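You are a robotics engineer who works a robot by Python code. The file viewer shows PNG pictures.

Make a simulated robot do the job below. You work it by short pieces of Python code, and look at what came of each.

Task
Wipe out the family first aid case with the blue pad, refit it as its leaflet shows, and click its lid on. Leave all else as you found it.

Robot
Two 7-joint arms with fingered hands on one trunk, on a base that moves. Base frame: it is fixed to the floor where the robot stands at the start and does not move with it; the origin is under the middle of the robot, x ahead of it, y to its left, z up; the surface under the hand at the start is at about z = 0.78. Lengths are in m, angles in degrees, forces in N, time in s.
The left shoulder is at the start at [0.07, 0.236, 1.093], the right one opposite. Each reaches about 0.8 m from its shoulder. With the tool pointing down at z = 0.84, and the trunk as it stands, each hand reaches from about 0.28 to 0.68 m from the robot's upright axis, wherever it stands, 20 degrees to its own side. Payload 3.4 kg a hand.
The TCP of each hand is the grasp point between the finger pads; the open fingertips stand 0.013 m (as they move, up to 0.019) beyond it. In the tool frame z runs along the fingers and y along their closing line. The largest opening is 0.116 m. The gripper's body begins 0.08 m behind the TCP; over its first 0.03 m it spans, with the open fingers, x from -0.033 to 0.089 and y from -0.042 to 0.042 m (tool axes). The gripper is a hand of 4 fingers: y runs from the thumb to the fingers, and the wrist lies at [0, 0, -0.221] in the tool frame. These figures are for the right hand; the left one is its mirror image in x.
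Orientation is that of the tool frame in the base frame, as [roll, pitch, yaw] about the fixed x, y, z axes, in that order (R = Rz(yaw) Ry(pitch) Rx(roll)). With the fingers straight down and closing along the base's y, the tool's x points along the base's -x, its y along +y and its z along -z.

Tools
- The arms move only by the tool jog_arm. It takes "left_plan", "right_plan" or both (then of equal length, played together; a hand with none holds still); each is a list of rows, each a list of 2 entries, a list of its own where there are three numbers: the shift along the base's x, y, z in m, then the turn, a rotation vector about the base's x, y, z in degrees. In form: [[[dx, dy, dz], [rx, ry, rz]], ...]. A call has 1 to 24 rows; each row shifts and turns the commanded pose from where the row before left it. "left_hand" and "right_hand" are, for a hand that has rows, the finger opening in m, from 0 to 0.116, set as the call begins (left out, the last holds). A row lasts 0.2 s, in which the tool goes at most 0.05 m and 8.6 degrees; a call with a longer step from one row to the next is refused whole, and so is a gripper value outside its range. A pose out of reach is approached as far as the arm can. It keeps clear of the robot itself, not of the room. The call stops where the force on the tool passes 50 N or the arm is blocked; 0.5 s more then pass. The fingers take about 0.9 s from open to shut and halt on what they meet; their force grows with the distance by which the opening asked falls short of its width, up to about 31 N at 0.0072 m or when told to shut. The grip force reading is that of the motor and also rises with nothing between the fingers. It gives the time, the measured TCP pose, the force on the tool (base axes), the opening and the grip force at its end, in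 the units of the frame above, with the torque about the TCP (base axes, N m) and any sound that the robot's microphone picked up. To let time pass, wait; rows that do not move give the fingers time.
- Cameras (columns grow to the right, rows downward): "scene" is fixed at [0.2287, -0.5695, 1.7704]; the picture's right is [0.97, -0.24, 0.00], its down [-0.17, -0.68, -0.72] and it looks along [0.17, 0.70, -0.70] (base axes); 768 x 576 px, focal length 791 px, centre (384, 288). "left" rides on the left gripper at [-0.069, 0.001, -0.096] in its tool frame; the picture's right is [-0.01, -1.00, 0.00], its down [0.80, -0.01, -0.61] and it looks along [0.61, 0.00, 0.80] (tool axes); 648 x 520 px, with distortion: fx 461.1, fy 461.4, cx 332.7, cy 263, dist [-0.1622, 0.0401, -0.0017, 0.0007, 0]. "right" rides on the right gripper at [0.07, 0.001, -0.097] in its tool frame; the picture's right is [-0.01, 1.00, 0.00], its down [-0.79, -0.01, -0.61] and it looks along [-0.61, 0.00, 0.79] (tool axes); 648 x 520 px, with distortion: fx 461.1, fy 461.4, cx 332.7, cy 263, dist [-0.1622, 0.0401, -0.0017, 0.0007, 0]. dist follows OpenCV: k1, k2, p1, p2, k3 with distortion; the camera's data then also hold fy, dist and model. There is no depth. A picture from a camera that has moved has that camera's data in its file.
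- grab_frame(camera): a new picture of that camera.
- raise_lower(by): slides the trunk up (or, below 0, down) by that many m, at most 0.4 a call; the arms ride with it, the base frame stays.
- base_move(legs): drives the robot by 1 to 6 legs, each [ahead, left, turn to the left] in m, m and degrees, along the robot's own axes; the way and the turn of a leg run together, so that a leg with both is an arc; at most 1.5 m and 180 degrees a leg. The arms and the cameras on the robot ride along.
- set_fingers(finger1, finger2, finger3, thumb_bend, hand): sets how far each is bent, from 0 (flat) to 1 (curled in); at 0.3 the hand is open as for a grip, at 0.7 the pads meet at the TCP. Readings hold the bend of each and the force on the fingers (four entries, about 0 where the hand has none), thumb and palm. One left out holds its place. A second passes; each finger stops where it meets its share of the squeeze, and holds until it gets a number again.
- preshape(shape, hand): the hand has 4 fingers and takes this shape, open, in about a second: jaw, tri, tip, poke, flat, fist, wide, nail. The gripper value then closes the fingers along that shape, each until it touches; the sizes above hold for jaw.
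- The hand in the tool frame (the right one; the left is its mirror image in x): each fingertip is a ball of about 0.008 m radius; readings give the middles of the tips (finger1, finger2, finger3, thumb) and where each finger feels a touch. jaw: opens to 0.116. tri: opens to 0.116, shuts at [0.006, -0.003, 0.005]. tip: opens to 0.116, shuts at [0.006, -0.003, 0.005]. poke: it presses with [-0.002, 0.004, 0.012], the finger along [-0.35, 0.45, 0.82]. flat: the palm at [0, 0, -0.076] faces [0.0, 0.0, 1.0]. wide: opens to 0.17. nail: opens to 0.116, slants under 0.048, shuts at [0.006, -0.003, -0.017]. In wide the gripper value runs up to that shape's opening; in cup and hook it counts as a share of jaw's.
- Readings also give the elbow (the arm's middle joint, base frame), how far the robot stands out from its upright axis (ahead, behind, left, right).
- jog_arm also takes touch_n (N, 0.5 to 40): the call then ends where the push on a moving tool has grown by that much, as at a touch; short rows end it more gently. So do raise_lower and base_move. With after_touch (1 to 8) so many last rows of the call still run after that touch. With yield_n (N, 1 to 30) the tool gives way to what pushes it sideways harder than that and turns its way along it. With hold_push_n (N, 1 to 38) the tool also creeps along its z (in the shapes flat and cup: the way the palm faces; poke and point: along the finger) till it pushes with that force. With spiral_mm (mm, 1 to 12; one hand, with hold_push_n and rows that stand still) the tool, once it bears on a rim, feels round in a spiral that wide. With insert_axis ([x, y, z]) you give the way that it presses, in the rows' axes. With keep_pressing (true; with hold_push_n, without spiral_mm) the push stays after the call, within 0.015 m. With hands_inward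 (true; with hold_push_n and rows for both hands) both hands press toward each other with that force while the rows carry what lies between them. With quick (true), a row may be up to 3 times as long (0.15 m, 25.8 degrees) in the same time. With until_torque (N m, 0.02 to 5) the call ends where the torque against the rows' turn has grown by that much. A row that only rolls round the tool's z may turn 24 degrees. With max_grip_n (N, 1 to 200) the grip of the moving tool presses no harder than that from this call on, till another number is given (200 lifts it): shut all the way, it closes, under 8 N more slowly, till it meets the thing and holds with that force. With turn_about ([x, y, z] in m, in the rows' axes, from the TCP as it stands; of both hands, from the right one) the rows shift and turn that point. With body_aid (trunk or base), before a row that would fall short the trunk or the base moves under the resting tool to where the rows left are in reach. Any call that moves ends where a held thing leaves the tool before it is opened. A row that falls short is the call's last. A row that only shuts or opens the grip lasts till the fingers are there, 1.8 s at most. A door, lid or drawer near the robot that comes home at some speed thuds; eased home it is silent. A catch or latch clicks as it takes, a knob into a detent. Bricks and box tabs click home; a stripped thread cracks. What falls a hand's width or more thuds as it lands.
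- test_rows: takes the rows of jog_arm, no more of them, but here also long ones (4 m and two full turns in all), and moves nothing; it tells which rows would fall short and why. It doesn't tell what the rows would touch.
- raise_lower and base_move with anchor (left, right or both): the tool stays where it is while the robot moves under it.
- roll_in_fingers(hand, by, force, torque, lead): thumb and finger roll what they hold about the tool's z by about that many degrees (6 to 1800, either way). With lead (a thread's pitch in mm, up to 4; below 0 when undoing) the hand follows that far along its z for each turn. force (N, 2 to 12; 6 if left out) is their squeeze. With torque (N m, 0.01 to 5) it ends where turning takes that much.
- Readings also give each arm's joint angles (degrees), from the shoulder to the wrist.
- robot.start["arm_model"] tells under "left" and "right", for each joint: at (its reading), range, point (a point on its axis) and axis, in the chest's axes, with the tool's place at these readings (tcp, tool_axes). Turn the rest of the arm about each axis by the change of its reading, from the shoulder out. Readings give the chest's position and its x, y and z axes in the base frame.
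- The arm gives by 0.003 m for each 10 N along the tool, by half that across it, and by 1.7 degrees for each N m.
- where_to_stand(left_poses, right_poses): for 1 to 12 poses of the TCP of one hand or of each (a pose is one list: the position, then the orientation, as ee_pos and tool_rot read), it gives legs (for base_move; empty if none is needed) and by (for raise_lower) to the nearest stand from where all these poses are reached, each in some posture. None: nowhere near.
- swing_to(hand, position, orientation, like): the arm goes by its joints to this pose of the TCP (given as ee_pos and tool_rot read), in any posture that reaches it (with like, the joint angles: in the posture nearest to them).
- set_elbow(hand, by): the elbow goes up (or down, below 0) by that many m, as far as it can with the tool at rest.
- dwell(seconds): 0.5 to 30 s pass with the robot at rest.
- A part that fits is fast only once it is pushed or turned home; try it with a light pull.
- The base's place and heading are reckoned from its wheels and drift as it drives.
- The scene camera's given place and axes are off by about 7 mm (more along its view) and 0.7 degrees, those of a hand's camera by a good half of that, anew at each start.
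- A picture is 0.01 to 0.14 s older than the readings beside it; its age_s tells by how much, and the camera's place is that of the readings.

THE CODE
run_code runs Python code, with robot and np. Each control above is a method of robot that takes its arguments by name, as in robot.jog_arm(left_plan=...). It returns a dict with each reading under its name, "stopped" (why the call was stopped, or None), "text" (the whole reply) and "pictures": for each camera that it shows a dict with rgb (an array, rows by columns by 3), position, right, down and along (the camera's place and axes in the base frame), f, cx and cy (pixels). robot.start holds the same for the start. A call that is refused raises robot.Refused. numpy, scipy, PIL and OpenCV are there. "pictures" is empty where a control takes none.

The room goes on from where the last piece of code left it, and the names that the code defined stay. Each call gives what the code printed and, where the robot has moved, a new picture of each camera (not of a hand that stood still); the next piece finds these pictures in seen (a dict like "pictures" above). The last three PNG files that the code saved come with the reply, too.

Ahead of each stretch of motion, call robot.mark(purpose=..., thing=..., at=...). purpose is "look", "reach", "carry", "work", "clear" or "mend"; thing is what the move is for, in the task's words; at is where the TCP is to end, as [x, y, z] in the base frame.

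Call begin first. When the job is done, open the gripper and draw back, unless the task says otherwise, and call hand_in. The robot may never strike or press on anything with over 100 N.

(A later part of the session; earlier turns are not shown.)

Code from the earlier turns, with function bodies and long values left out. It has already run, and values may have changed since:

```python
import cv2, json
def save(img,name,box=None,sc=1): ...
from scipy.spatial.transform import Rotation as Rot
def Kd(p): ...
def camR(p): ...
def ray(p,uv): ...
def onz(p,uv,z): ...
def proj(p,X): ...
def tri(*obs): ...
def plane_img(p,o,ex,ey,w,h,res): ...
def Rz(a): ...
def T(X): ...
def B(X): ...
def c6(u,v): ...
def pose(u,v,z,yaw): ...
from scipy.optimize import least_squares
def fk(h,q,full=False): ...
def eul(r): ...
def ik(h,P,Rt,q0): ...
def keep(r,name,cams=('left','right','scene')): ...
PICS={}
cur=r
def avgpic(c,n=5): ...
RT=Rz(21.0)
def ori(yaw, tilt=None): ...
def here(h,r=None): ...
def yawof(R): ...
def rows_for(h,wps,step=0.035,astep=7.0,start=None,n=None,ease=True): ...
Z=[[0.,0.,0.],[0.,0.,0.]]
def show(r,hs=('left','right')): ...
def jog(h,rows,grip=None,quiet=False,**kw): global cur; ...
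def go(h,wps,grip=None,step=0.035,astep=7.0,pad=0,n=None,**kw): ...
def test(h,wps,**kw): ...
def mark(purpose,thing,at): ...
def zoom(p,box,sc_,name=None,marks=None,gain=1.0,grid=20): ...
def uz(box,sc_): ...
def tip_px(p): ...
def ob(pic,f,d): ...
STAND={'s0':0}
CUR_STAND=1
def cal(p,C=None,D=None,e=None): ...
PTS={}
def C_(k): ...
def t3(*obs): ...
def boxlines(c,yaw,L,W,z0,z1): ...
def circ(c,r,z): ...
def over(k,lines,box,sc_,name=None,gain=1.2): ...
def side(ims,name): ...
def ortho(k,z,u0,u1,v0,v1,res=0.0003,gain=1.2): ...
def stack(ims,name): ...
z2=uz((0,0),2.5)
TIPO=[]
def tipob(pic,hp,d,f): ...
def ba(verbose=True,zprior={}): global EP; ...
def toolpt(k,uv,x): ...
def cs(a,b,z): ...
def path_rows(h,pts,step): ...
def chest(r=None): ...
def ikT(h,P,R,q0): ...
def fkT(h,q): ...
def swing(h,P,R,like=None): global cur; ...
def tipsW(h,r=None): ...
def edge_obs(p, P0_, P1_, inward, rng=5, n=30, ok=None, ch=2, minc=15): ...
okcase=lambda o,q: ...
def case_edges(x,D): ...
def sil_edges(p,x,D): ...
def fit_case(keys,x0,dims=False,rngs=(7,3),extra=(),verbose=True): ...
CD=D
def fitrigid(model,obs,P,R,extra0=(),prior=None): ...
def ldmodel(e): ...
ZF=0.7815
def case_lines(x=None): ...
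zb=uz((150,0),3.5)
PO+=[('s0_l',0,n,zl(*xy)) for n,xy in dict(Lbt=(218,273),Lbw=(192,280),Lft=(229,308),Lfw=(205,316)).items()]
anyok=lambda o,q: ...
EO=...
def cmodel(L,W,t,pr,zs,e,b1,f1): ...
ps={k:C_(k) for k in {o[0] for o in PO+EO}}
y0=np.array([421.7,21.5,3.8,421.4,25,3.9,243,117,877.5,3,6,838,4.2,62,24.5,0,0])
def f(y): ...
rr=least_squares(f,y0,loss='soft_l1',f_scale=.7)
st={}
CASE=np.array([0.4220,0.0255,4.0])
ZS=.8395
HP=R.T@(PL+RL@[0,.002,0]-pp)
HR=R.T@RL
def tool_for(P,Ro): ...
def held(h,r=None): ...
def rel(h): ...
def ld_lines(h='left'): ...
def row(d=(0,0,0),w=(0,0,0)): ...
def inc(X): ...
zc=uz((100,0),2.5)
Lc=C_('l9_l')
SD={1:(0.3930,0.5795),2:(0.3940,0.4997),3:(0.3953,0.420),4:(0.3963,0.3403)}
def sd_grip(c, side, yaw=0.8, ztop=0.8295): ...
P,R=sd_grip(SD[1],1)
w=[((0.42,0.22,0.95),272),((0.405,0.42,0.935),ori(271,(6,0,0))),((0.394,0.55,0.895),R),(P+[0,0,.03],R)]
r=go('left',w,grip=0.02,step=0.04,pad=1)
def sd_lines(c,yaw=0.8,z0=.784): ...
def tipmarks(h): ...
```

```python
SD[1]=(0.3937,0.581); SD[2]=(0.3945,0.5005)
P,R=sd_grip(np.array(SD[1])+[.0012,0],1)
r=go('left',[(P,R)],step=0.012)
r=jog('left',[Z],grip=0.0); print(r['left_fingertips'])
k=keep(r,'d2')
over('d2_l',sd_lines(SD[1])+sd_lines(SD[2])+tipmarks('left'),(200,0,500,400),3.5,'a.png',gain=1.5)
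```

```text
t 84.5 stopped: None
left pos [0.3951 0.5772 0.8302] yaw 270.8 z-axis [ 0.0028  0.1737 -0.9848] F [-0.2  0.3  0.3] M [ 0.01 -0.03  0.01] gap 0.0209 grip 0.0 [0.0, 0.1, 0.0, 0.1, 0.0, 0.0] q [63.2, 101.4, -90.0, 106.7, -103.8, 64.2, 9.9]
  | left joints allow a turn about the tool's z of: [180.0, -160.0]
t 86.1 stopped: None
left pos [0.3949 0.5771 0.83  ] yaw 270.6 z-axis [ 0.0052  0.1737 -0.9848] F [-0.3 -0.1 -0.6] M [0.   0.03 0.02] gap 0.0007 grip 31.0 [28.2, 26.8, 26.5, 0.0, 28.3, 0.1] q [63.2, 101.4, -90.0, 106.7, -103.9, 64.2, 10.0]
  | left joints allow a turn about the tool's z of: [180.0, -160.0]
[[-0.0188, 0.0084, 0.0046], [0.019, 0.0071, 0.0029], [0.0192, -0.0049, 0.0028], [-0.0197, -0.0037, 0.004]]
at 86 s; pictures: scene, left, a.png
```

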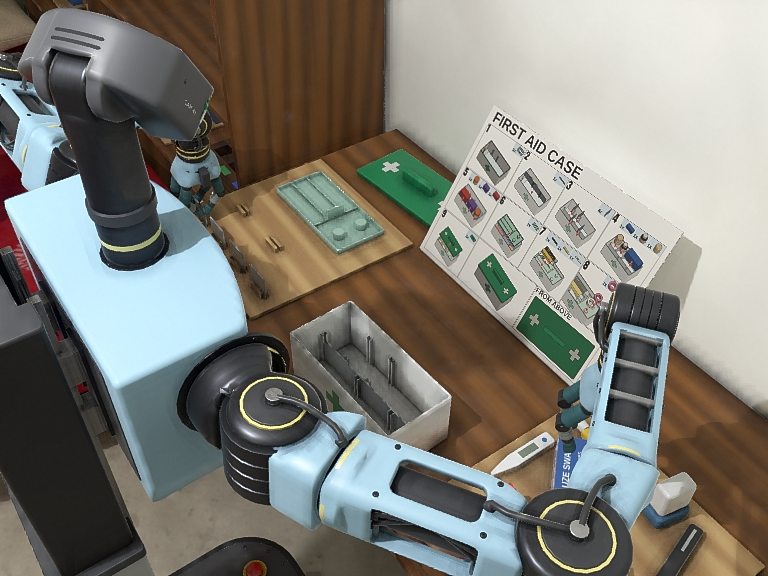

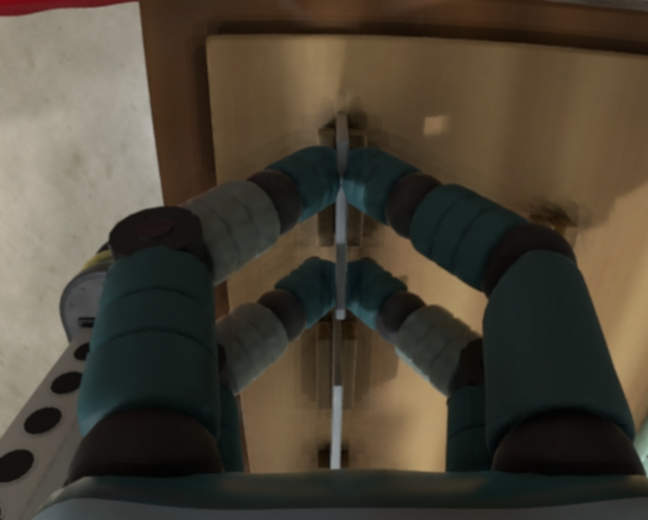

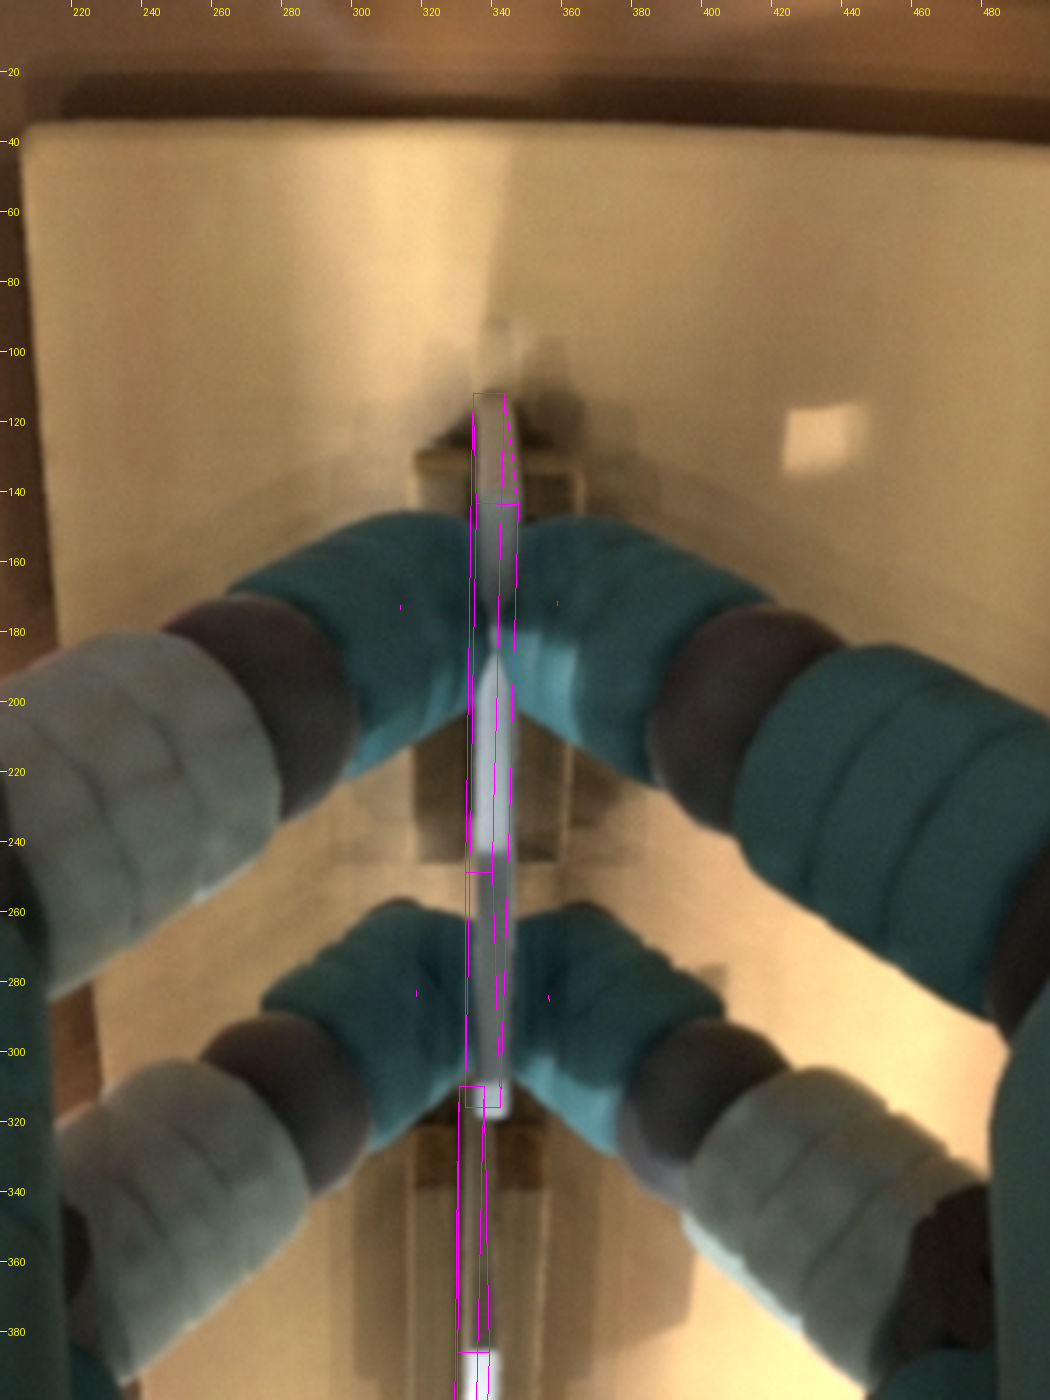

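```python
def set_held(h,P,Ro):
    global HP,HR
    p,R=here(h); HP=R.T@(np.array(P)-p); HR=R.T@Ro
set_held('left',(0.3941,0.5807,0.8295),Rz(0.8))
SLOT={'B1':(1,.0643),'B2':(1,.0076),'F1':(-1,.0229),'F2':(-1,-.0612)}
A0=-0.0005
def sd_t(slot,z,inw=0.0,db=0.0):
    s_,b=SLOT[slot]; return tool_for(cs(A0+s_*(.0286-inw),b+db,z),Rz(CASE[2]-90))
p0,R0=here('left')
w=[(p0+[0,0,.03],R0),tool_for((.40,.52,.905),Rz(-10)),tool_for((.43,.30,.945),Rz(-50)),tool_for(cs(.027,.11,.945),Rz(-83)),sd_t('B1',.931,.0015)]
test('left',w+[sd_t('B1',.853)],step=.045,astep=8)
mark('carry','short divider',sd_t('B1',.853)[0])
r=go('left',w,step=0.04,pad=2); rel('left')
k=keep(r,'d3')
def held_lines(dims,h='left'):
    p,R=held(h); return [p+l@R.T for l in boxlines(np.zeros(3),0,dims[0],dims[1],-dims[2],0)]
def ld_in(): 
    ls=[np.array([cs(A0,b,.827) for b in np.linspace(-.118,.118,20)])]
    for n,(s_,b) in SLOT.items():
        for e in (-.0042,.0042): ls.append(np.array([cs(A0+s_*.0015,b+e,.827),cs(A0+s_*.0075,b+e,.827)]))
    return ls
SDD=(.003,.052,.0455)
over('d3_l',case_lines()+ld_in()+held_lines(SDD),(0,0,648,400),2.5,'a.png',gain=1.3)
over('d3_s',case_lines()+held_lines(SDD),(280,260,460,450),7,'b.png',gain=1.2)
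```

```text
16 every row is in reach
left fingertips at the last pose, as now bent (base frame): [[0.394, 0.258, 0.853], [0.361, 0.242, 0.847], [0.366, 0.231, 0.847], [0.399, 0.247, 0.854]]
t 90.6 stopped: None
left pos [0.4405 0.0901 0.9317] yaw 184.1 z-axis [ 0.1769  0.0092 -0.9842] F [ 0.4  0.4 -0.7] M [ 0.02  0.02 -0.02] gap 0.0007 grip 31.4 [28.6, 27.3, 27.1, 0.1, 28.6, 0.0] q [76.4, 33.7, -82.6, 129.3, -109.3, 97.8, 5.5]
  | left joints allow a turn about the tool's z of: [180.0, -170.0]
held in case axes [0.0265 0.0639 0.9312] [  0.2    0.2  -89.66]
at 91 s; pictures: scene, left, a.png, b.png
```

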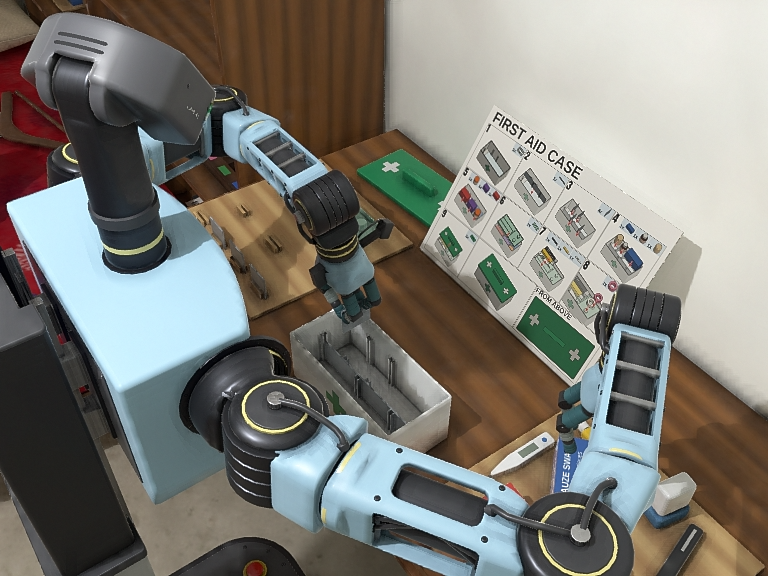

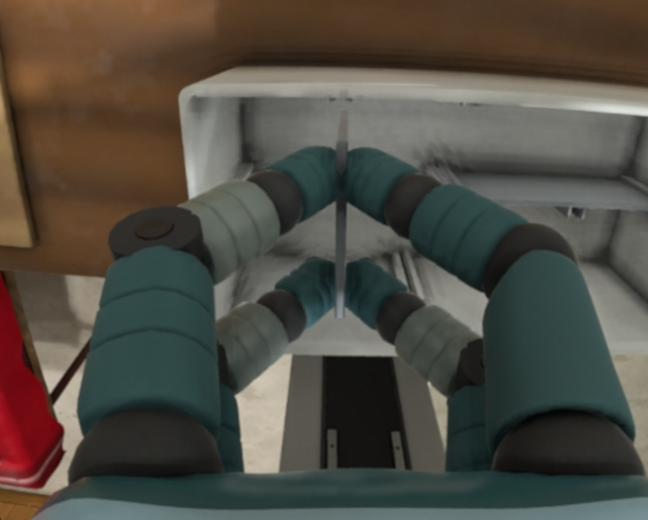

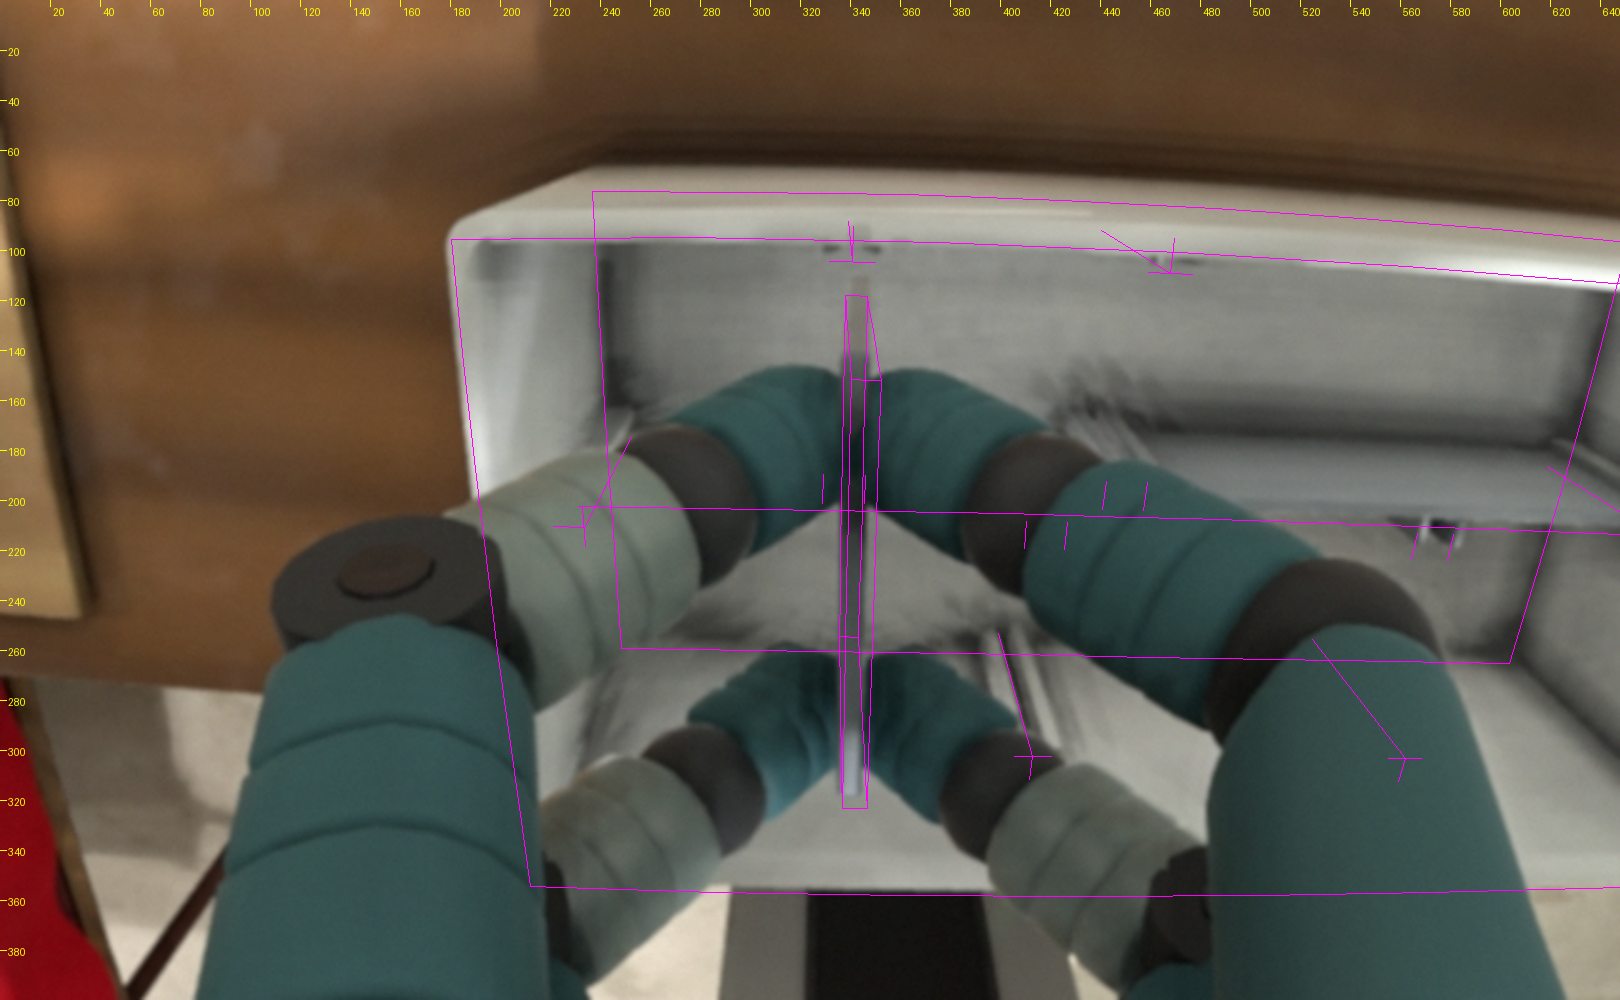

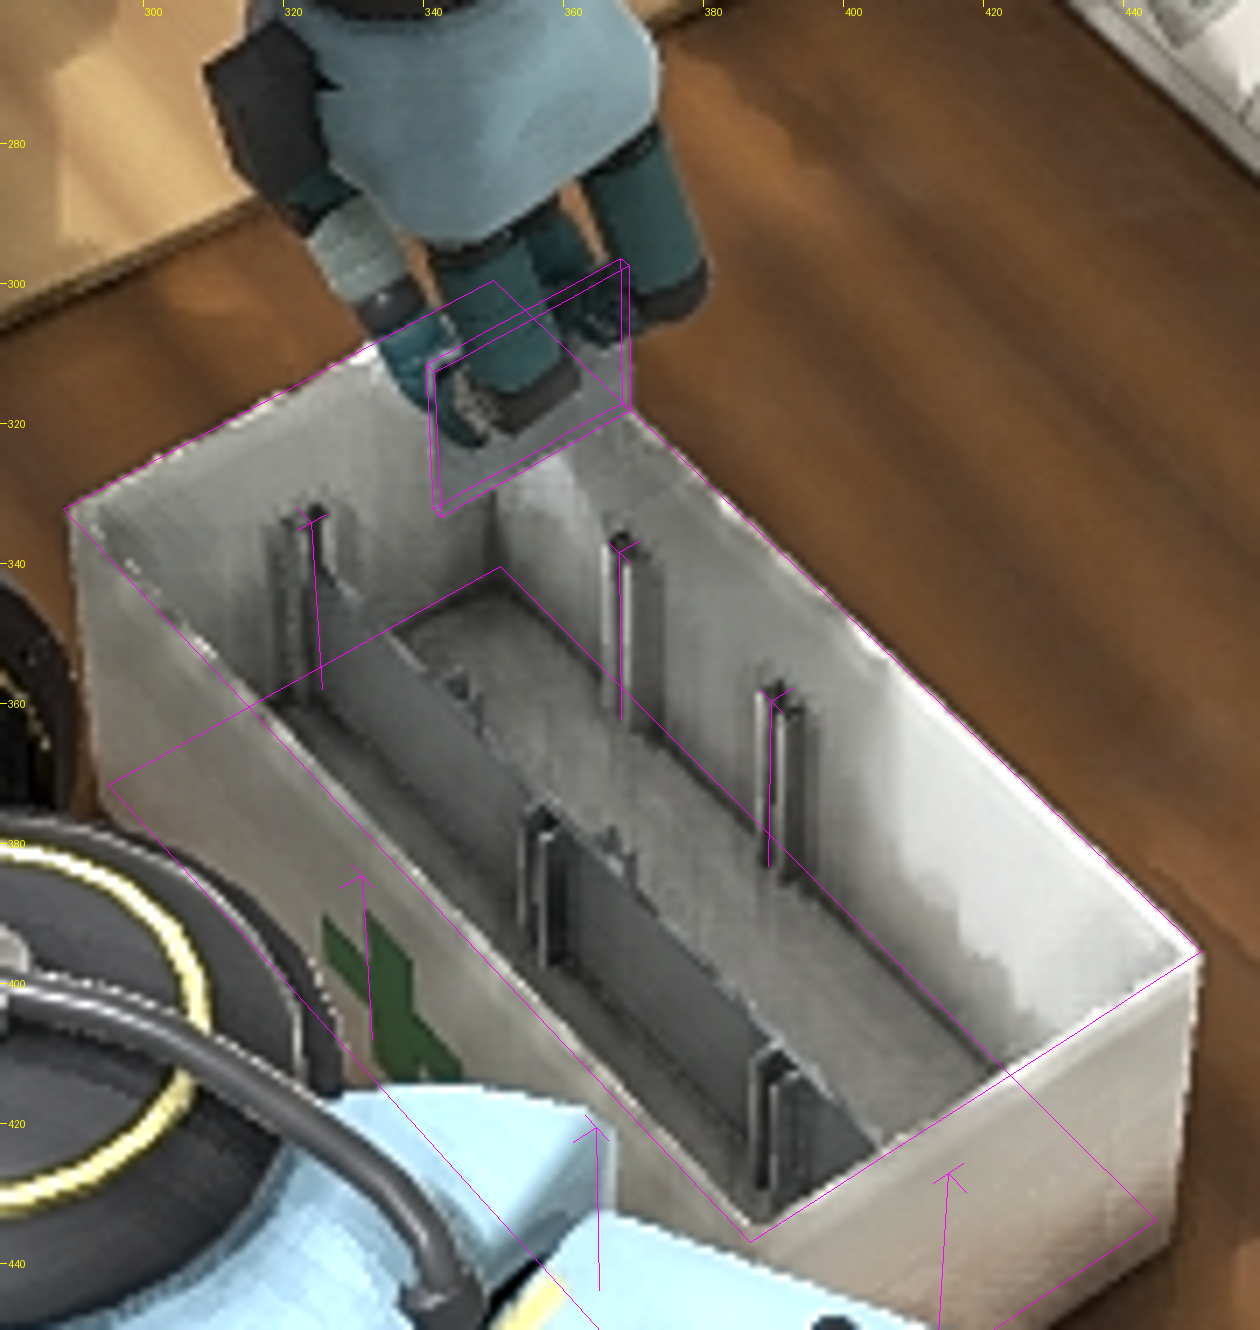

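```python
for k,p in PICS.items():
    if p['cam']=='scene': continue
    R=eul(p['rot']); Rc=camR(p)@R
    print(k,(R.T@(p['position']-p['ee'])*1e3).round(1),Rc[2].round(4),Rc[0].round(4),p['age_s'])
```

```text
s0_l [-69.9   0.  -94.6] [ 0.6055 -0.0053  0.7958] [-0.0086 -1.     -0.0001] 0.029
s0_r [ 68.7   1.6 -98.7] [-0.6061 -0.0051  0.7954] [-0.0097  1.     -0.001 ] 0.027
s1_l [-66.1   0.7 -94.3] [ 0.606  -0.0054  0.7955] [-0.0099 -1.      0.0007] 0.045
s1_r [ 67.6  -0.4 -97.6] [-0.6068 -0.009   0.7948] [-0.0103  0.9999  0.0034] 0.043
p1_l [-70.8  -0.4 -95.3] [ 0.6064 -0.0052  0.7951] [-0.0089 -1.      0.0002] 0.028
p1_r [ 70.5   1.3 -98. ] [-0.6064 -0.0054  0.7951] [-0.0083  1.      0.0004] 0.026
p2_l [-70.5  -0.2 -95.3] [ 0.606  -0.0053  0.7955] [-0.0088 -1.      0.    ] 0.026
p2_r [ 70.    3.  -96.1] [-0.6087 -0.0059  0.7934] [-0.0104  0.9999 -0.0006] 0.023
p3_l [-70.9  -0.4 -95.3] [ 0.6063 -0.0051  0.7952] [-0.0088 -1.      0.0003] 0.045
p3_r [ 69.8  -0.2 -97.2] [-0.6069 -0.0035  0.7948] [-0.0057  1.      0.0001] 0.043
p4_l [-70.9  -0.5 -95.3] [ 0.6065 -0.0053  0.7951] [-0.0089 -1.      0.0001] 0.019
p4_r [ 70.6   0.  -99.2] [-0.6079 -0.006   0.794 ] [-0.0106  0.9999 -0.0005] 0.049
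p5_l [-69.5   0.1 -96.4] [ 0.607  -0.0062  0.7947] [-0.0095 -1.     -0.0006] 0.022
p5_r [ 70.4   1.6 -96.3] [-0.6071 -0.0062  0.7946] [-0.0094  1.      0.0007] 0.019
p6_l [-69.5   0.1 -96.5] [ 0.6069 -0.0056  0.7948] [-0.0094 -1.      0.0001] 0.021
p6_r [ 70.   -0.1 -97.6] [-0.6059 -0.0066  0.7955] [-0.0109  0.9999 -0.0001] 0.018
p7_l [-68.7   1.  -95.7] [ 0.606  -0.0037  0.7954] [-0.008  -1.      0.0015] 0.041
p7_r [ 69.1  -0.9 -96.8] [-0.6075 -0.005   0.7943] [-0.0082  1.      0.0001] 0.039
p8_l [-69.2   0.3 -96.8] [ 0.606  -0.0048  0.7955] [-0.0093 -1.      0.0011] 0.032
p8_r [ 70.5  -0.  -99. ] [-0.6078 -0.0056  0.7941] [-0.0101  0.9999 -0.0006] 0.029
p9_l [-69.6  -0.3 -94.4] [ 0.6079 -0.0046  0.794 ] [-0.0086 -1.      0.0008] 0.04
p9_r [ 69.5  -0.1 -98.4] [-0.6061 -0.0044  0.7954] [-0.0075  1.     -0.0002] 0.037
p10_l [-69.3   1.7 -93.5] [ 0.6063 -0.005   0.7952] [-0.0099 -1.      0.0013] 0.026
p10_r [ 70.1  -0.7 -99.7] [-0.6062 -0.0064  0.7953] [-0.0103  0.9999  0.0002] 0.023
p11_l [-69.3   1.7 -93.5] [ 0.6065 -0.0046  0.7951] [-0.01   -0.9999  0.0018] 0.02
p11_r [ 70.    1.5 -98.6] [-0.6057 -0.0012  0.7957] [-0.0059  1.     -0.0029] 0.018
p12_l [-69.3   1.6 -93.4] [ 0.6067 -0.0046  0.795 ] [-0.01   -0.9999  0.0018] 0.05
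p12_r [ 69.4  -0.7 -96.6] [-0.6086 -0.0041  0.7934] [-0.0065  1.      0.0002] 0.048
l1_l [-69.3   1.6 -95.4] [ 0.6069 -0.0047  0.7947] [-0.0088 -1.      0.0008] 0.03
l1_r [ 69.5   0.3 -97.4] [-0.6077 -0.0042  0.7941] [-0.0064  1.      0.0004] 0.027
l2_l [-68.2   0.7 -94.9] [ 0.6048 -0.0054  0.7964] [-0.0108 -0.9999  0.0014] 0.022
l2_r [ 69.5   0.3 -97.5] [-0.6077 -0.0042  0.7941] [-0.0066  1.      0.0003] 0.019
l3_l [-69.1   1.4 -94.8] [ 0.6038 -0.0063  0.7971] [-0.0087 -1.     -0.0013] 0.024
l3_r [ 69.5   0.3 -97.4] [-0.6076 -0.0041  0.7942] [-0.0064  1.      0.0003] 0.021
l4_l [-67.2   0.5 -94.3] [ 0.607  -0.0056  0.7947] [-0.0089 -1.     -0.0002] 0.043
l4_r [ 69.5   0.1 -95.8] [-0.6086 -0.0051  0.7935] [-0.0081  1.      0.0001] 0.041
l5_l [-68.8   1.1 -96.1] [ 0.6068 -0.0061  0.7948] [-0.0095 -1.     -0.0004] 0.046
l5_r [ 69.5  -0.  -95.7] [-0.6087 -0.0047  0.7934] [-0.0081  1.     -0.0002] 0.043
l6_l [-68.7  -0.  -94.9] [ 0.6062 -0.0073  0.7953] [-0.0081 -1.     -0.003 ] 0.03
l6_r [ 69.5  -0.  -95.8] [-0.6086 -0.0047  0.7935] [-0.0079  1.     -0.0001] 0.028
l7_l [-68.3  -1.  -95.2] [ 0.6033 -0.0028  0.7975] [-0.0076 -1.      0.0022] 0.042
l7_r [ 69.6   0.1 -95.8] [-0.6087 -0.0049  0.7934] [-0.0082  1.     -0.0001] 0.04
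l8_l [-68.    2.3 -94.5] [ 0.609  -0.0062  0.7932] [-0.0119 -0.9999  0.0013] 0.035
l8_r [ 69.5  -0.  -95.8] [-0.6085 -0.0047  0.7936] [-0.008   1.     -0.0002] 0.033
l9_l [-69.5   1.1 -94.6] [ 0.6084 -0.0056  0.7936] [-0.0068 -1.     -0.0018] 0.039
l9_r [ 69.5  -0.  -95.8] [-0.6086 -0.0049  0.7935] [-0.008  1.     0.   ] 0.036
d1_l [-68.4  -0.2 -96.6] [ 0.6061 -0.0038  0.7954] [-0.0073 -1.      0.0008] 0.042
d1_r [ 67.   -0.1 -96.4] [-0.6077 -0.0043  0.7942] [-0.0063  1.      0.0006] 0.04
d2_l [-68.7  -0.4 -96.3] [ 0.6072 -0.0045  0.7945] [-0.0096 -1.      0.0017] 0.044
d2_r [ 66.7  -0.2 -96.7] [-0.6049 -0.004   0.7963] [-0.0081  1.     -0.0011] 0.042
d3_l [-69.8   0.5 -95.1] [ 0.6063 -0.005   0.7953] [-0.0084 -1.      0.0001] 0.031
d3_r [ 68.7   0.5 -96.3] [-0.6077 -0.0041  0.7942] [-0.008   1.     -0.0009] 0.029
at 91 s; pictures: none, as the robot has not moved
```

```python
MOUNT={}
for h in ('left','right'):
    ps_=[p for p in PICS.values() if p['cam']==h]; seen_=set(); u=[]
    for p in ps_:
        key=tuple(np.round(p['ee'],3))
        if key not in seen_: seen_.add(key); u.append(p)
    MOUNT[h]=(np.mean([eul(p['rot']).T@(p['position']-p['ee']) for p in u],0),Rot.from_matrix(np.array([camR(p)@eul(p['rot']) for p in u])).mean().as_matrix())
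    print(h,len(u),MOUNT[h][0])
def toolpose(p):
    t,Rm=MOUNT[p['cam']]; R=camR(p).T@Rm; return np.array(p['position'])-R@t,R
for p in PICS.values():
    if p['cam']!='scene':
        e,R=toolpose(p); p['ee']=e; p['rot']=Rot.from_matrix(R).as_euler('xyz',degrees=True)
def here(h,r=None):
    r=r or cur
    p=(r.get('pictures') or {}).get(h)
    if p is None:
        p=robot.grab_frame(camera=h)['pictures'][h]
    p=dict(p); p['cam']=h; e,R=toolpose(p); return T(e),RT.T@R
def keep(r,name,cams=('left','right','scene')):
    out={}
    for c in cams:
        p=dict(robot.grab_frame(camera=c)['pictures'][c]); p['cam']=c; p['name']=name
        if c!='scene':
            e,R=toolpose(p); p['ee']=e; p['rot']=Rot.from_matrix(R).as_euler('xyz',degrees=True); p['tips']=np.array(r[c+'_fingertips'])
        out[c]=p; PICS[name+'_'+c[0]]=p
        if CUR_STAND!=1: STAND[name]=CUR_STAND
    return out
zd=uz((200,0),3.5)
# shared points for the left camera in other turns
ob('d1_l',zd,dict(bL2=(103,99),sd1r=(501,924),sd2l=(492,1152)))
ob('d2_l',zd,dict(bL2=(22,123),sd2l=(481,1351)))
ob('d3_l',z2,dict(bL1=(82,618),F2la=(1421,541),F2lb=(1457,545),B1ta=(832,250),B1tb=(871,251)))
ob('l9_l',zc,dict(F2la=(543,772),F2lb=(543,793),B1ta=(843,331),B1tb=(838,365)))
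ob('l4_l',zb,dict(B1ta=(1014,381),B1tb=(1008,439)))
tipob('l2_l','l2_l',{0:(742,443),3:(1008,447)},z2); TIPO[:]=[t for t in TIPO if t[0]!='l2_l']
tipob('d1_l','d1_l',{0:(280,612),3:(755,620),1:(302,985),2:(706,992)},zd)
ba()
print({n:inc(PTS[n]) for n in ('F2la','F2lb','B1ta','B1tb')})
for k in ('d2','d3'):
    p=PICS[k+'_l']; print(k,T(p['ee']))
```

```text
left 20 [-0.0689  0.0005 -0.0952]
right 18 [ 0.0694  0.0003 -0.0976]
scene [  0.41   2.38 -10.41  -0.18   0.16   1.05] sd [2.54 3.23 2.05 0.13 0.11 0.07]
left [ -3.48   2.53 -12.94   0.38   0.02   0.57] sd [0.45 1.45 2.   0.16 0.11 0.09]
right [-4.1   0.33 -9.12 -0.11 -0.03 -0.13] sd [0.43 1.45 1.94 0.11 0.1  0.07]
{0: array([-0.5987,  0.623 ,  0.0535]), 1: array([0., 0., 0.])} vt [-0.2005 -0.1732]
d1_l rms 0.13 [] [ 0.13 -0.01 -0.06 -0.01 -0.03 -0.  ]
d2_l rms 0.13 [] [-0.18  0.02  0.07  0.01  0.03  0.01]
d3_l rms 0.30 [] [ 0.3   0.29  0.13  0.08 -0.05 -0.01]
l1_l rms 0.31 [] [ 0.01  0.17 -0.03  0.08 -0.03  0.03]
l4_l rms 0.70 [] [ 0.09 -0.12 -0.05 -0.04 -0.03 -0.  ]
l9_l rms 0.40 [] [ 0.19 -0.1  -0.14 -0.02 -0.05 -0.01]
p12_r rms 0.37 [] [ 0.39  0.2   0.03  0.04 -0.08 -0.04]
p1_r rms 0.20 [] [-0.06  0.07  0.2   0.05  0.02 -0.  ]
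p1_s rms 0.12 [] 
p2_r rms 0.28 [] [-0.37  0.06  0.03  0.02  0.07  0.06]
p4_r rms 0.39 [] [-0.08  0.02  0.19  0.02  0.01  0.05]
p5_r rms 0.14 [] [ 0.   -0.02 -0.03 -0.01 -0.    0.  ]
s0_l rms 0.13 [] [-0.09  0.    0.02  0.    0.05 -0.01]
s0_r rms 0.36 [] [-0.09  0.15 -0.1   0.04 -0.    0.02]
s0_s rms 0.15 [] 
s1_l rms 0.29 [] [-0.05 -0.17 -0.02 -0.09  0.03 -0.03]
s1_r rms 0.15 [] [ 0.04 -0.27 -0.08 -0.16  0.01 -0.09]
s1_s rms 0.27 [] 
tips [('p2_r', [1.4, -0.7]), ('p2_r', [-2.3, 0.6]), ('p2_r', [2.0, 2.0]), ('p2_r', [2.3, -0.8]), ('p1_r', [-4.3, -0.8]), ('p1_r', [-2.2, -2.8]), ('p1_r', [2.4, -3.3]), ('p1_r', [3.5, 0.7]), ('s1_l', [-1.5, 1.0]), ('s1_l', [-5.1, -2.4]), ('p2_s', [-1.5, -1.1]), ('s0_s', [-0.2, 0.3]), ('s0_s', [0.8, -0.5]), ('s1_s', [-0.5, 1.0]), ('s1_s', [0.1, -0.1]), ('s1_s', [1.7, -0.5]), ('l1_l', [1.0, 1.8]), ('l1_l', [-1.7, -1.1]), ('d1_l', [-1.0, -2.3]), ('d1_l', [0.3, -1.7]), ('d1_l', [-1.4, 1.3]), ('d1_l', [-0.3, 2.9])]
{'F2la': array([-0.0078, -0.0618,  0.8272]), 'F2lb': array([-0.0083, -0.0704,  0.8269]), 'B1ta': array([0.0498, 0.0667, 0.8435]), 'B1tb': array([0.0498, 0.0598, 0.8444])}
d2 [0.3956 0.5765 0.8312]
d3 [0.4413 0.0902 0.9317]
at 91 s; pictures: none, as the robot has not moved
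```

```python
print({n:PTS[n] for n in ('bR','bR2','bL1','bL2','dA','dC','dG','ldR','sd4r','sd4l','sd3r','sd3l','sd2r','sd2l','sd1r','sd1l','peg1')})
ZF=np.mean([PTS[n][2] for n in PTS if len(n)==2 and n[0]=='d' and n[1].isupper()]); print('floor',ZF)
CD.update(H=.881,z0=ZF-.003)
PO=[o for o in PO if o[2]!='F1z']+[('d3_l',1,'B1lt',z2(832,250)),('d3_l',1,'B1rt',z2(871,251)),('l9_l',1,'B1lt',zc(843,331)),('l9_l',1,'B1rt',zc(838,365))]
zl7=uz((100,0),2.5)
PO+=[('l7_l',1,n,zl7(*xy)) for n,xy in dict(B2lt=(1008,171),B2lw=(1052,172),B2rt=(997,234),B2rw=(1040,235),F1lt=(232,24),F1lw=(188,25),F1rt=(240,92),F1rw=(197,93)).items()]
PO+=[('l8_l',1,n,xy) for n,xy in dict(B2lt=(583,158),B2lw=(612,158),B2rt=(573,194),B2rw=(600,194),F1lt=(80,68),F1lw=(53,68),F1rt=(90,108),F1rw=(64,108)).items()]
EO=[]
for k,st in [('l4_l',1),('l5_l',1),('l7_l',1),('l9_l',1),('d3_l',1),('p9_r',1),('p12_s',1),('p5_r',0),('p1_s',0),('s0_l',0),('s0_r',0)]:
    x0=CASE if st else np.array([.4225,.0215,3.8]); E=case_edges(np.array(x0),CD); p=C_(k)
    for en in sil_edges(p,np.array(x0),CD):
        if en.endswith('0'): continue
        EO+=[(k,st,en,t,uv,nn) for t,uv,nn in edge_obs(p,*E[en],rng=3 if k.endswith('_s') else 7,ok=(lambda o,q:okcase(o,q) or (o.mean()<.5*q.mean() and abs(q[0]-q[2])<.2*q[0])))]
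def cmodel(L,W,t,pr,zs,e,b1,b2,f1):
    Li=L/2-t;Wi=W/2-t;M={}
    for n,sb in (('L',1),('R',-1)):
        for m,sa in (('b',1),('f',-1)):
            M[n+m+'t']=(sa*e,sb*(Li-pr),zs); M[n+m+'w']=(sa*e,sb*Li,zs)
    for n,sa,b in (('B1',1,b1),('B2',1,b2),('F1',-1,f1)):
      for m,sb in (('l',1),('r',-1)):
        M[n+m+'t']=(sa*(Wi-pr),b+sb*e,zs); M[n+m+'w']=(sa*Wi,b+sb*e,zs)
    return M
ps={k:C_(k) for k in {o[0] for o in PO+EO}}
y0=np.array([422,21.5,3.8,422,25,3.9,244,117,881,3,6,844,4.2,64,7.5,23,0,0])
def f(y):
    X=[np.r_[y[0:2]*1e-3,y[2]],np.r_[y[3:5]*1e-3,y[5]]]; D=dict(L=y[6]*1e-3,W=y[7]*1e-3,H=y[8]*1e-3,z0=.783); M=cmodel(*(y[[6,7,9,10,11,12,13,14,15]]*1e-3))
    E=[case_edges(x,D) for x in X]
    a=[proj(ps[k],np.r_[X[st][:2],0]+Rz(X[st][2])@np.array(M[n]))-uv for k,st,n,uv in PO]
    b=[((proj(ps[k],E[st][en][0]+(E[st][en][1]-E[st][en][0])*t)-uv)@nn-(y[16] if k.endswith('_s') else y[17]))*.4 for k,st,en,t,uv,nn in EO]
    return np.r_[np.concatenate(a),b,(y-y0)/np.r_[np.full(16,5.),.5,.1]]
rr=least_squares(f,y0,loss='soft_l1',f_scale=.7); print(rr.x.round(2))
print([(o[0],o[2],e.round(1).tolist()) for o,e in zip(PO,rr.fun[:2*len(PO)].reshape(-1,2)) if np.abs(e).max()>1.2])
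st={}
for o,e in zip(EO,rr.fun[2*len(PO):]): st.setdefault((o[0],o[2]),[]).append(e/.4)
print({k:(len(v),round(float(np.median(v)),2)) for k,v in st.items()})
```

```text
Traceback (most recent call last):
  File "code46", line 2, in <module>
    print({n:PTS[n] for n in ('bR','bR2','bL1','bL2','dA','dC','dG','ldR','sd4r','sd4l','sd3r','sd3l','sd2r','sd2l','sd1r','sd1l','peg1')})
             ~~~^^^
KeyError: 'sd1r'
at 91 s; pictures: none, as the robot has not moved
```

```python
print({n:PTS.get(n) for n in ('bR','bR2','bL1','bL2','dA','dC','dG','ldR','sd4r','sd4l','sd3r','sd3l','sd2r','sd2l','sd1l','peg1')})
ZF=np.mean([PTS[n][2] for n in PTS if len(n)==2 and n[0]=='d' and n[1].isupper()]); print('floor',ZF)
CD.update(H=.881,z0=ZF-.003)
PO=[o for o in PO if o[2]!='F1z']+[('d3_l',1,'B1lt',z2(832,250)),('d3_l',1,'B1rt',z2(871,251)),('l9_l',1,'B1lt',zc(843,331)),('l9_l',1,'B1rt',zc(838,365))]
zl7=uz((100,0),2.5)
PO+=[('l7_l',1,n,zl7(*xy)) for n,xy in dict(B2lt=(1008,171),B2lw=(1052,172),B2rt=(997,234),B2rw=(1040,235),F1lt=(232,24),F1lw=(188,25),F1rt=(240,92),F1rw=(197,93)).items()]
PO+=[('l8_l',1,n,xy) for n,xy in dict(B2lt=(583,158),B2lw=(612,158),B2rt=(573,194),B2rw=(600,194),F1lt=(80,68),F1lw=(53,68),F1rt=(90,108),F1rw=(64,108)).items()]
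EO=[]
okany=lambda o,q:okcase(o,q) or (o.mean()<.5*q.mean() and abs(q[0]-q[2])<.2*q[0])
for k,st in [('l4_l',1),('l5_l',1),('l7_l',1),('l9_l',1),('d3_l',1),('p9_r',1),('p12_s',1),('p5_r',0),('p1_s',0),('s0_l',0),('s0_r',0)]:
    x0=CASE if st else np.array([.4225,.0215,3.8]); E=case_edges(np.array(x0),CD); p=C_(k)
    for en in sil_edges(p,np.array(x0),CD):
        if en.endswith('0'): continue
        EO+=[(k,st,en,t,uv,nn) for t,uv,nn in edge_obs(p,*E[en],rng=3 if k.endswith('_s') else 7,ok=okany)]
def cmodel(L,W,t,pr,zs,e,b1,b2,f1):
    Li=L/2-t;Wi=W/2-t;M={}
    for n,sb in (('L',1),('R',-1)):
        for m,sa in (('b',1),('f',-1)):
            M[n+m+'t']=(sa*e,sb*(Li-pr),zs); M[n+m+'w']=(sa*e,sb*Li,zs)
    for n,sa,b in (('B1',1,b1),('B2',1,b2),('F1',-1,f1)):
      for m,sb in (('l',1),('r',-1)):
        M[n+m+'t']=(sa*(Wi-pr),b+sb*e,zs); M[n+m+'w']=(sa*Wi,b+sb*e,zs)
    return M
ps={k:C_(k) for k in {o[0] for o in PO+EO}}
y0=np.array([422,21.5,3.8,422,25,3.9,244,117,881,3,6,844,4.2,64,7.5,23,0,0])
def f(y):
    X=[np.r_[y[0:2]*1e-3,y[2]],np.r_[y[3:5]*1e-3,y[5]]]; D=dict(L=y[6]*1e-3,W=y[7]*1e-3,H=y[8]*1e-3,z0=.783); M=cmodel(*(y[[6,7,9,10,11,12,13,14,15]]*1e-3))
    E=[case_edges(x,D) for x in X]
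    a=[proj(ps[k],np.r_[X[st][:2],0]+Rz(X[st][2])@np.array(M[n]))-uv for k,st,n,uv in PO]
    b=[((proj(ps[k],E[st][en][0]+(E[st][en][1]-E[st][en][0])*t)-uv)@nn-(y[16] if k.endswith('_s') else y[17]))*.4 for k,st,en,t,uv,nn in EO]
    return np.r_[np.concatenate(a),b,(y-y0)/np.r_[np.full(16,5.),.5,.1]]
rr=least_squares(f,y0,loss='soft_l1',f_scale=.7); print(rr.x.round(2))
print([(o[0],o[2],e.round(1).tolist()) for o,e in zip(PO,rr.fun[:2*len(PO)].reshape(-1,2)) if np.abs(e).max()>1.2])
st={}
for o,e in zip(EO,rr.fun[2*len(PO):]): st.setdefault((o[0],o[2]),[]).append(e/.4)
print({k:(len(v),round(float(np.median(v)),2)) for k,v in st.items()})
```

```text
{'bR': array([ 0.7066, -0.156 ,  0.7892]), 'bR2': array([ 0.3588, -0.1602,  0.7872]), 'bL1': array([0.3528, 0.2895, 0.7881]), 'bL2': array([0.3483, 0.6296, 0.7856]), 'dA': array([0.4397, 0.0351, 0.7854]), 'dC': array([0.4127, 0.0202, 0.7852]), 'dG': array([ 0.4194, -0.0154,  0.7851]), 'ldR': array([0.4767, 0.3427, 0.8341]), 'sd4r': array([0.3968, 0.3137, 0.8341]), 'sd4l': array([0.3964, 0.3659, 0.8338]), 'sd3r': array([0.3955, 0.393 , 0.8332]), 'sd3l': array([0.3958, 0.4458, 0.8346]), 'sd2r': array([0.3937, 0.4731, 0.8304]), 'sd2l': array([0.3947, 0.5252, 0.8346]), 'sd1l': array([0.3935, 0.6058, 0.8315]), 'peg1': array([0.59  , 0.3847, 0.8061])}
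floor 0.7855016023997077
[422.16  20.76   3.74 422.17  24.95   3.96 247.79 119.16 879.38   4.19   5.95 844.05   4.11  63.9    7.35  22.08  -0.02   0.02]
[('l4_l', 'B1lw', [-1.4, 0.4]), ('p5_r', 'Rbt', [0.9, -1.3]), ('s0_l', 'Lbw', [0.3, 1.5]), ('d3_l', 'B1lt', [-1.5, 0.8]), ('d3_l', 'B1rt', [1.9, 0.8]), ('l9_l', 'B1lt', [0.1, -1.7]), ('l7_l', 'B2lt', [-4.6, 0.2]), ('l7_l', 'B2lw', [-4.1, 1.2]), ('l7_l', 'B2rt', [-4.9, 0.0]), ('l7_l', 'B2rw', [-4.4, 0.9]), ('l7_l', 'F1lt', [-4.1, 3.1]), ('l7_l', 'F1lw', [-4.2, 3.3]), ('l7_l', 'F1rt', [-4.0, 2.4]), ('l7_l', 'F1rw', [-4.1, 2.4]), ('l8_l', 'B2lt', [3.3, -1.9]), ('l8_l', 'B2lw', [2.1, 0.5]), ('l8_l', 'B2rt', [1.2, -1.4]), ('l8_l', 'F1lt', [-0.1, -1.8])]
{('l4_l', 'back'): (13, -0.25), ('l4_l', 'front'): (9, -0.26), ('l4_l', 'right'): (29, 0.83), ('l5_l', 'back'): (12, -1.36), ('l5_l', 'front'): (5, -0.87), ('l5_l', 'right'): (15, -0.02), ('l7_l', 'back'): (8, 3.71), ('l7_l', 'right'): (22, -1.08), ('l9_l', 'back'): (15, -1.19), ('l9_l', 'front'): (7, 1.52), ('l9_l', 'right'): (30, 0.48), ('d3_l', 'front'): (4, 1.5), ('d3_l', 'left'): (11, -0.01), ('p9_r', 'front'): (6, -0.95), ('p9_r', 'right'): (21, -0.31), ('p12_s', 'back'): (30, -0.19), ('p12_s', 'left'): (30, 0.04), ('p5_r', 'left'): (22, -0.93), ('p5_r', 'right'): (25, -0.3), ('p1_s', 'back'): (30, 0.05), ('p1_s', 'left'): (30, 0.06), ('s0_l', 'front'): (6, 0.02), ('s0_l', 'left'): (30, 0.67), ('s0_r', 'back'): (9, 2.16)}
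at 91 s; pictures: none, as the robot has not moved
```

```python
keep(cur,'d3b')
ref=PICS['p12_r']['rgb'][30:240,320:440].mean(2).astype(np.float32)
X=PTS['g1']+[-.02,-.05,0]
def shift(a,b):
    w=np.eye(2,3,dtype=np.float32); n=lambda x:(x-x.mean())/x.std()
    cc,w=cv2.findTransformECC(n(a),n(b),w,cv2.MOTION_TRANSLATION,(3,100,1e-6),None,3); return w[:,2]
u0=proj(cal(PICS['p12_r']),X)
for k in ('p12','l1','l2','l3','l4','l5','l6','l7','l8','l9','d1','d2','d3','d3b'):
    p=PICS[k+'_r']; print(k,'picture',shift(ref,p['rgb'][30:240,320:440].mean(2).astype(np.float32)).round(1),'pose',(proj(cal(p),X)-u0).round(1),p['position'])
print(PICS['d3_l']['position'],PICS['d3b_l']['position'],shift(PICS['d3_l']['rgb'][50:140,160:300].mean(2).astype(np.float32),PICS['d3b_l']['rgb'][50:140,160:300].mean(2).astype(np.float32)))
```

```text
p12 picture [-0.  0.] pose [0. 0.] [ 0.606  -0.129   1.0419]
l1 picture [-0.1  0.9] pose [-2.2  0.9] [ 0.6046 -0.1288  1.0425]
l2 picture [0.1 1.1] pose [-1.9  1. ] [ 0.6047 -0.1289  1.0425]
l3 picture [0.2 0.8] pose [-1.9  0.9] [ 0.6048 -0.1288  1.0424]
l4 picture [2.2 2. ] pose [1.8 1.6] [ 0.6063 -0.1297  1.0413]
l5 picture [2.3 2. ] pose [2.2 2.1] [ 0.6065 -0.13    1.0411]
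l6 picture [1.8 1.6] pose [1.8 1.6] [ 0.6064 -0.1297  1.0412]
l7 picture [2.4 2.2] pose [2.2 2.2] [ 0.6064 -0.1301  1.0412]
l8 picture [2.3 1.8] pose [2.  1.9] [ 0.6065 -0.1298  1.0411]
l9 picture [1.9 1.7] pose [2.  1.7] [ 0.6064 -0.1298  1.0413]
d1 picture [0.2 0.1] pose [-0.1 -1.1] [ 0.6063 -0.1279  1.0415]
d2 picture [0.1 0. ] pose [-0.3 -1.1] [ 0.6062 -0.1279  1.0416]
d3 picture [2.  1.8] pose [-0.4  0.1] [ 0.6061 -0.1286  1.0417]
d3b picture [1.9 1.8] pose [-0.4  0.1] [ 0.6061 -0.1286  1.0417]
[0.4255 0.2647 1.0376] [0.4255 0.2647 1.0376] [-0.004   0.0051]
at 91 s; pictures: none, as the robot has not moved
```

```python
CASE=np.array([0.4222,0.0250,3.96]); CD.update(L=.247,W=.118,H=.880,z0=.7825); ZF=.7855; ZS=.844; ZD=ZF+.0455
SL=[(1,.064),(1,.0074),(-1,.0225),(-1,-.0615)]
def fuse(p,r,h):
    e,R=toolpose(dict(p,cam=h)); e2=np.array(r[h+'_ee_pos']); R2=eul(r[h+'_tool_rot'])
    return (e+e2)/2,Rot.from_matrix(np.array([R,R2])).mean().as_matrix()
def here(h,r=None):
    r=r or cur; e,R=fuse(robot.grab_frame(camera=h)['pictures'][h],r,h); return T(e),RT.T@R
def keep(r,name,cams=('left','right','scene')):
    for c in cams:
        p=dict(robot.grab_frame(camera=c)['pictures'][c]); p['cam']=c; p['name']=name
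        if c!='scene':
            e,R=fuse(p,r,c); t,Rm=MOUNT[c]; Rc=Rm@R.T
            p.update(ee=e,rot=Rot.from_matrix(R).as_euler('xyz',degrees=True),tips=np.array(r[c+'_fingertips']),position=e+R@t,right=Rc[0],down=Rc[1],along=Rc[2])
        PICS[name+'_'+c[0]]=p
        if CUR_STAND!=1: STAND[name]=CUR_STAND
keep(cur,'d3b')
def sdmodel(e): return dict(nb=(0,.026,-.0455),nt=(0,.026,0),ft=(0,-.026,0))
# pose in the hand from the grip picture
p=PICS['d2_l']; pg,Rg=T(p['ee']),RT.T@eul(p['rot'])
Ph,Rh=fitrigid(sdmodel,[('d2_l',n,np.array(zd(*xy))) for n,xy in dict(nb=(496,392),nt=(497,497),ft=(492,1118)).items()],np.array([.3945,.5805,.8335]),Rz(.8),extra0=np.zeros(0),prior=np.array([3,3,1,1,5,5.]))
print(Ph,Rot.from_matrix(Rh).as_euler('xyz',degrees=True))
HP=Rg.T@(Ph-pg); HR=Rg.T@Rh; print(HP); rel('left')
def ld_in(): 
    ls=[np.array([cs(A0,b,ZD) for b in np.linspace(-.118,.118,20)])]
    for n,(s_,b) in SLOT.items():
        for e in (-.0042,.0042): ls.append(np.array([cs(A0+s_*.0015,b+e,ZD),cs(A0+s_*.0075,b+e,ZD)]))
    return ls
def case_lines(x=None):
    x=CASE if x is None else x
    f=lambda a,b,z:np.r_[x[:2],0]+Rz(x[2])@np.array([a,b,z])
    Li=.120; Wi=.0553
    ls=boxlines(x,x[2],CD['W'],CD['L'],CD['H'],CD['H'])[:4]+boxlines(x,x[2],2*Wi,2*Li,CD['H'],CD['H'])[:4]+boxlines(x,x[2],2*Wi,2*Li,ZF,ZF)[:4]
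    for sb in (1,-1):
        for e in(-.0042,.0042): ls.append(np.array([f(e,sb*(Li-.006),ZS),f(e,sb*Li,ZS)]))
    for sa,b in SL:
        for e in(-.0042,.0042): ls.append(np.array([f(sa*(Wi-.006),b+e,ZS),f(sa*Wi,b+e,ZS)]))
    return ls
A0=0.0
over('d3b_l',case_lines()+ld_in()+held_lines(SDD),(160,50,648,380),3.3,'a.png',gain=1.3)
Lc=C_('d3b_l')
print('rim inner',inc(onz(Lc,(370,96.5),.880)),'ribs',inc(onz(Lc,(340.5,100),ZS)),'ld',inc(onz(Lc,(540,207),ZD)))
```

```text
res [('nb', [-0.0, 0.2]), ('nt', [0.0, 0.3]), ('ft', [-0.0, -0.9])] extra []
[0.394  0.5796 0.8363] [-0.2431 -0.9555  1.6136]
[-0.004   0.0015 -0.0045]
held in case axes [0.0262 0.0653 0.9368] [  0.03  -0.84 -88.88]
rim inner [0.0562 0.0545 0.88  ] ribs [0.0499 0.0643 0.844 ] ld [-0.0016 -0.0413  0.831 ]
at 91 s; pictures: a.png
```

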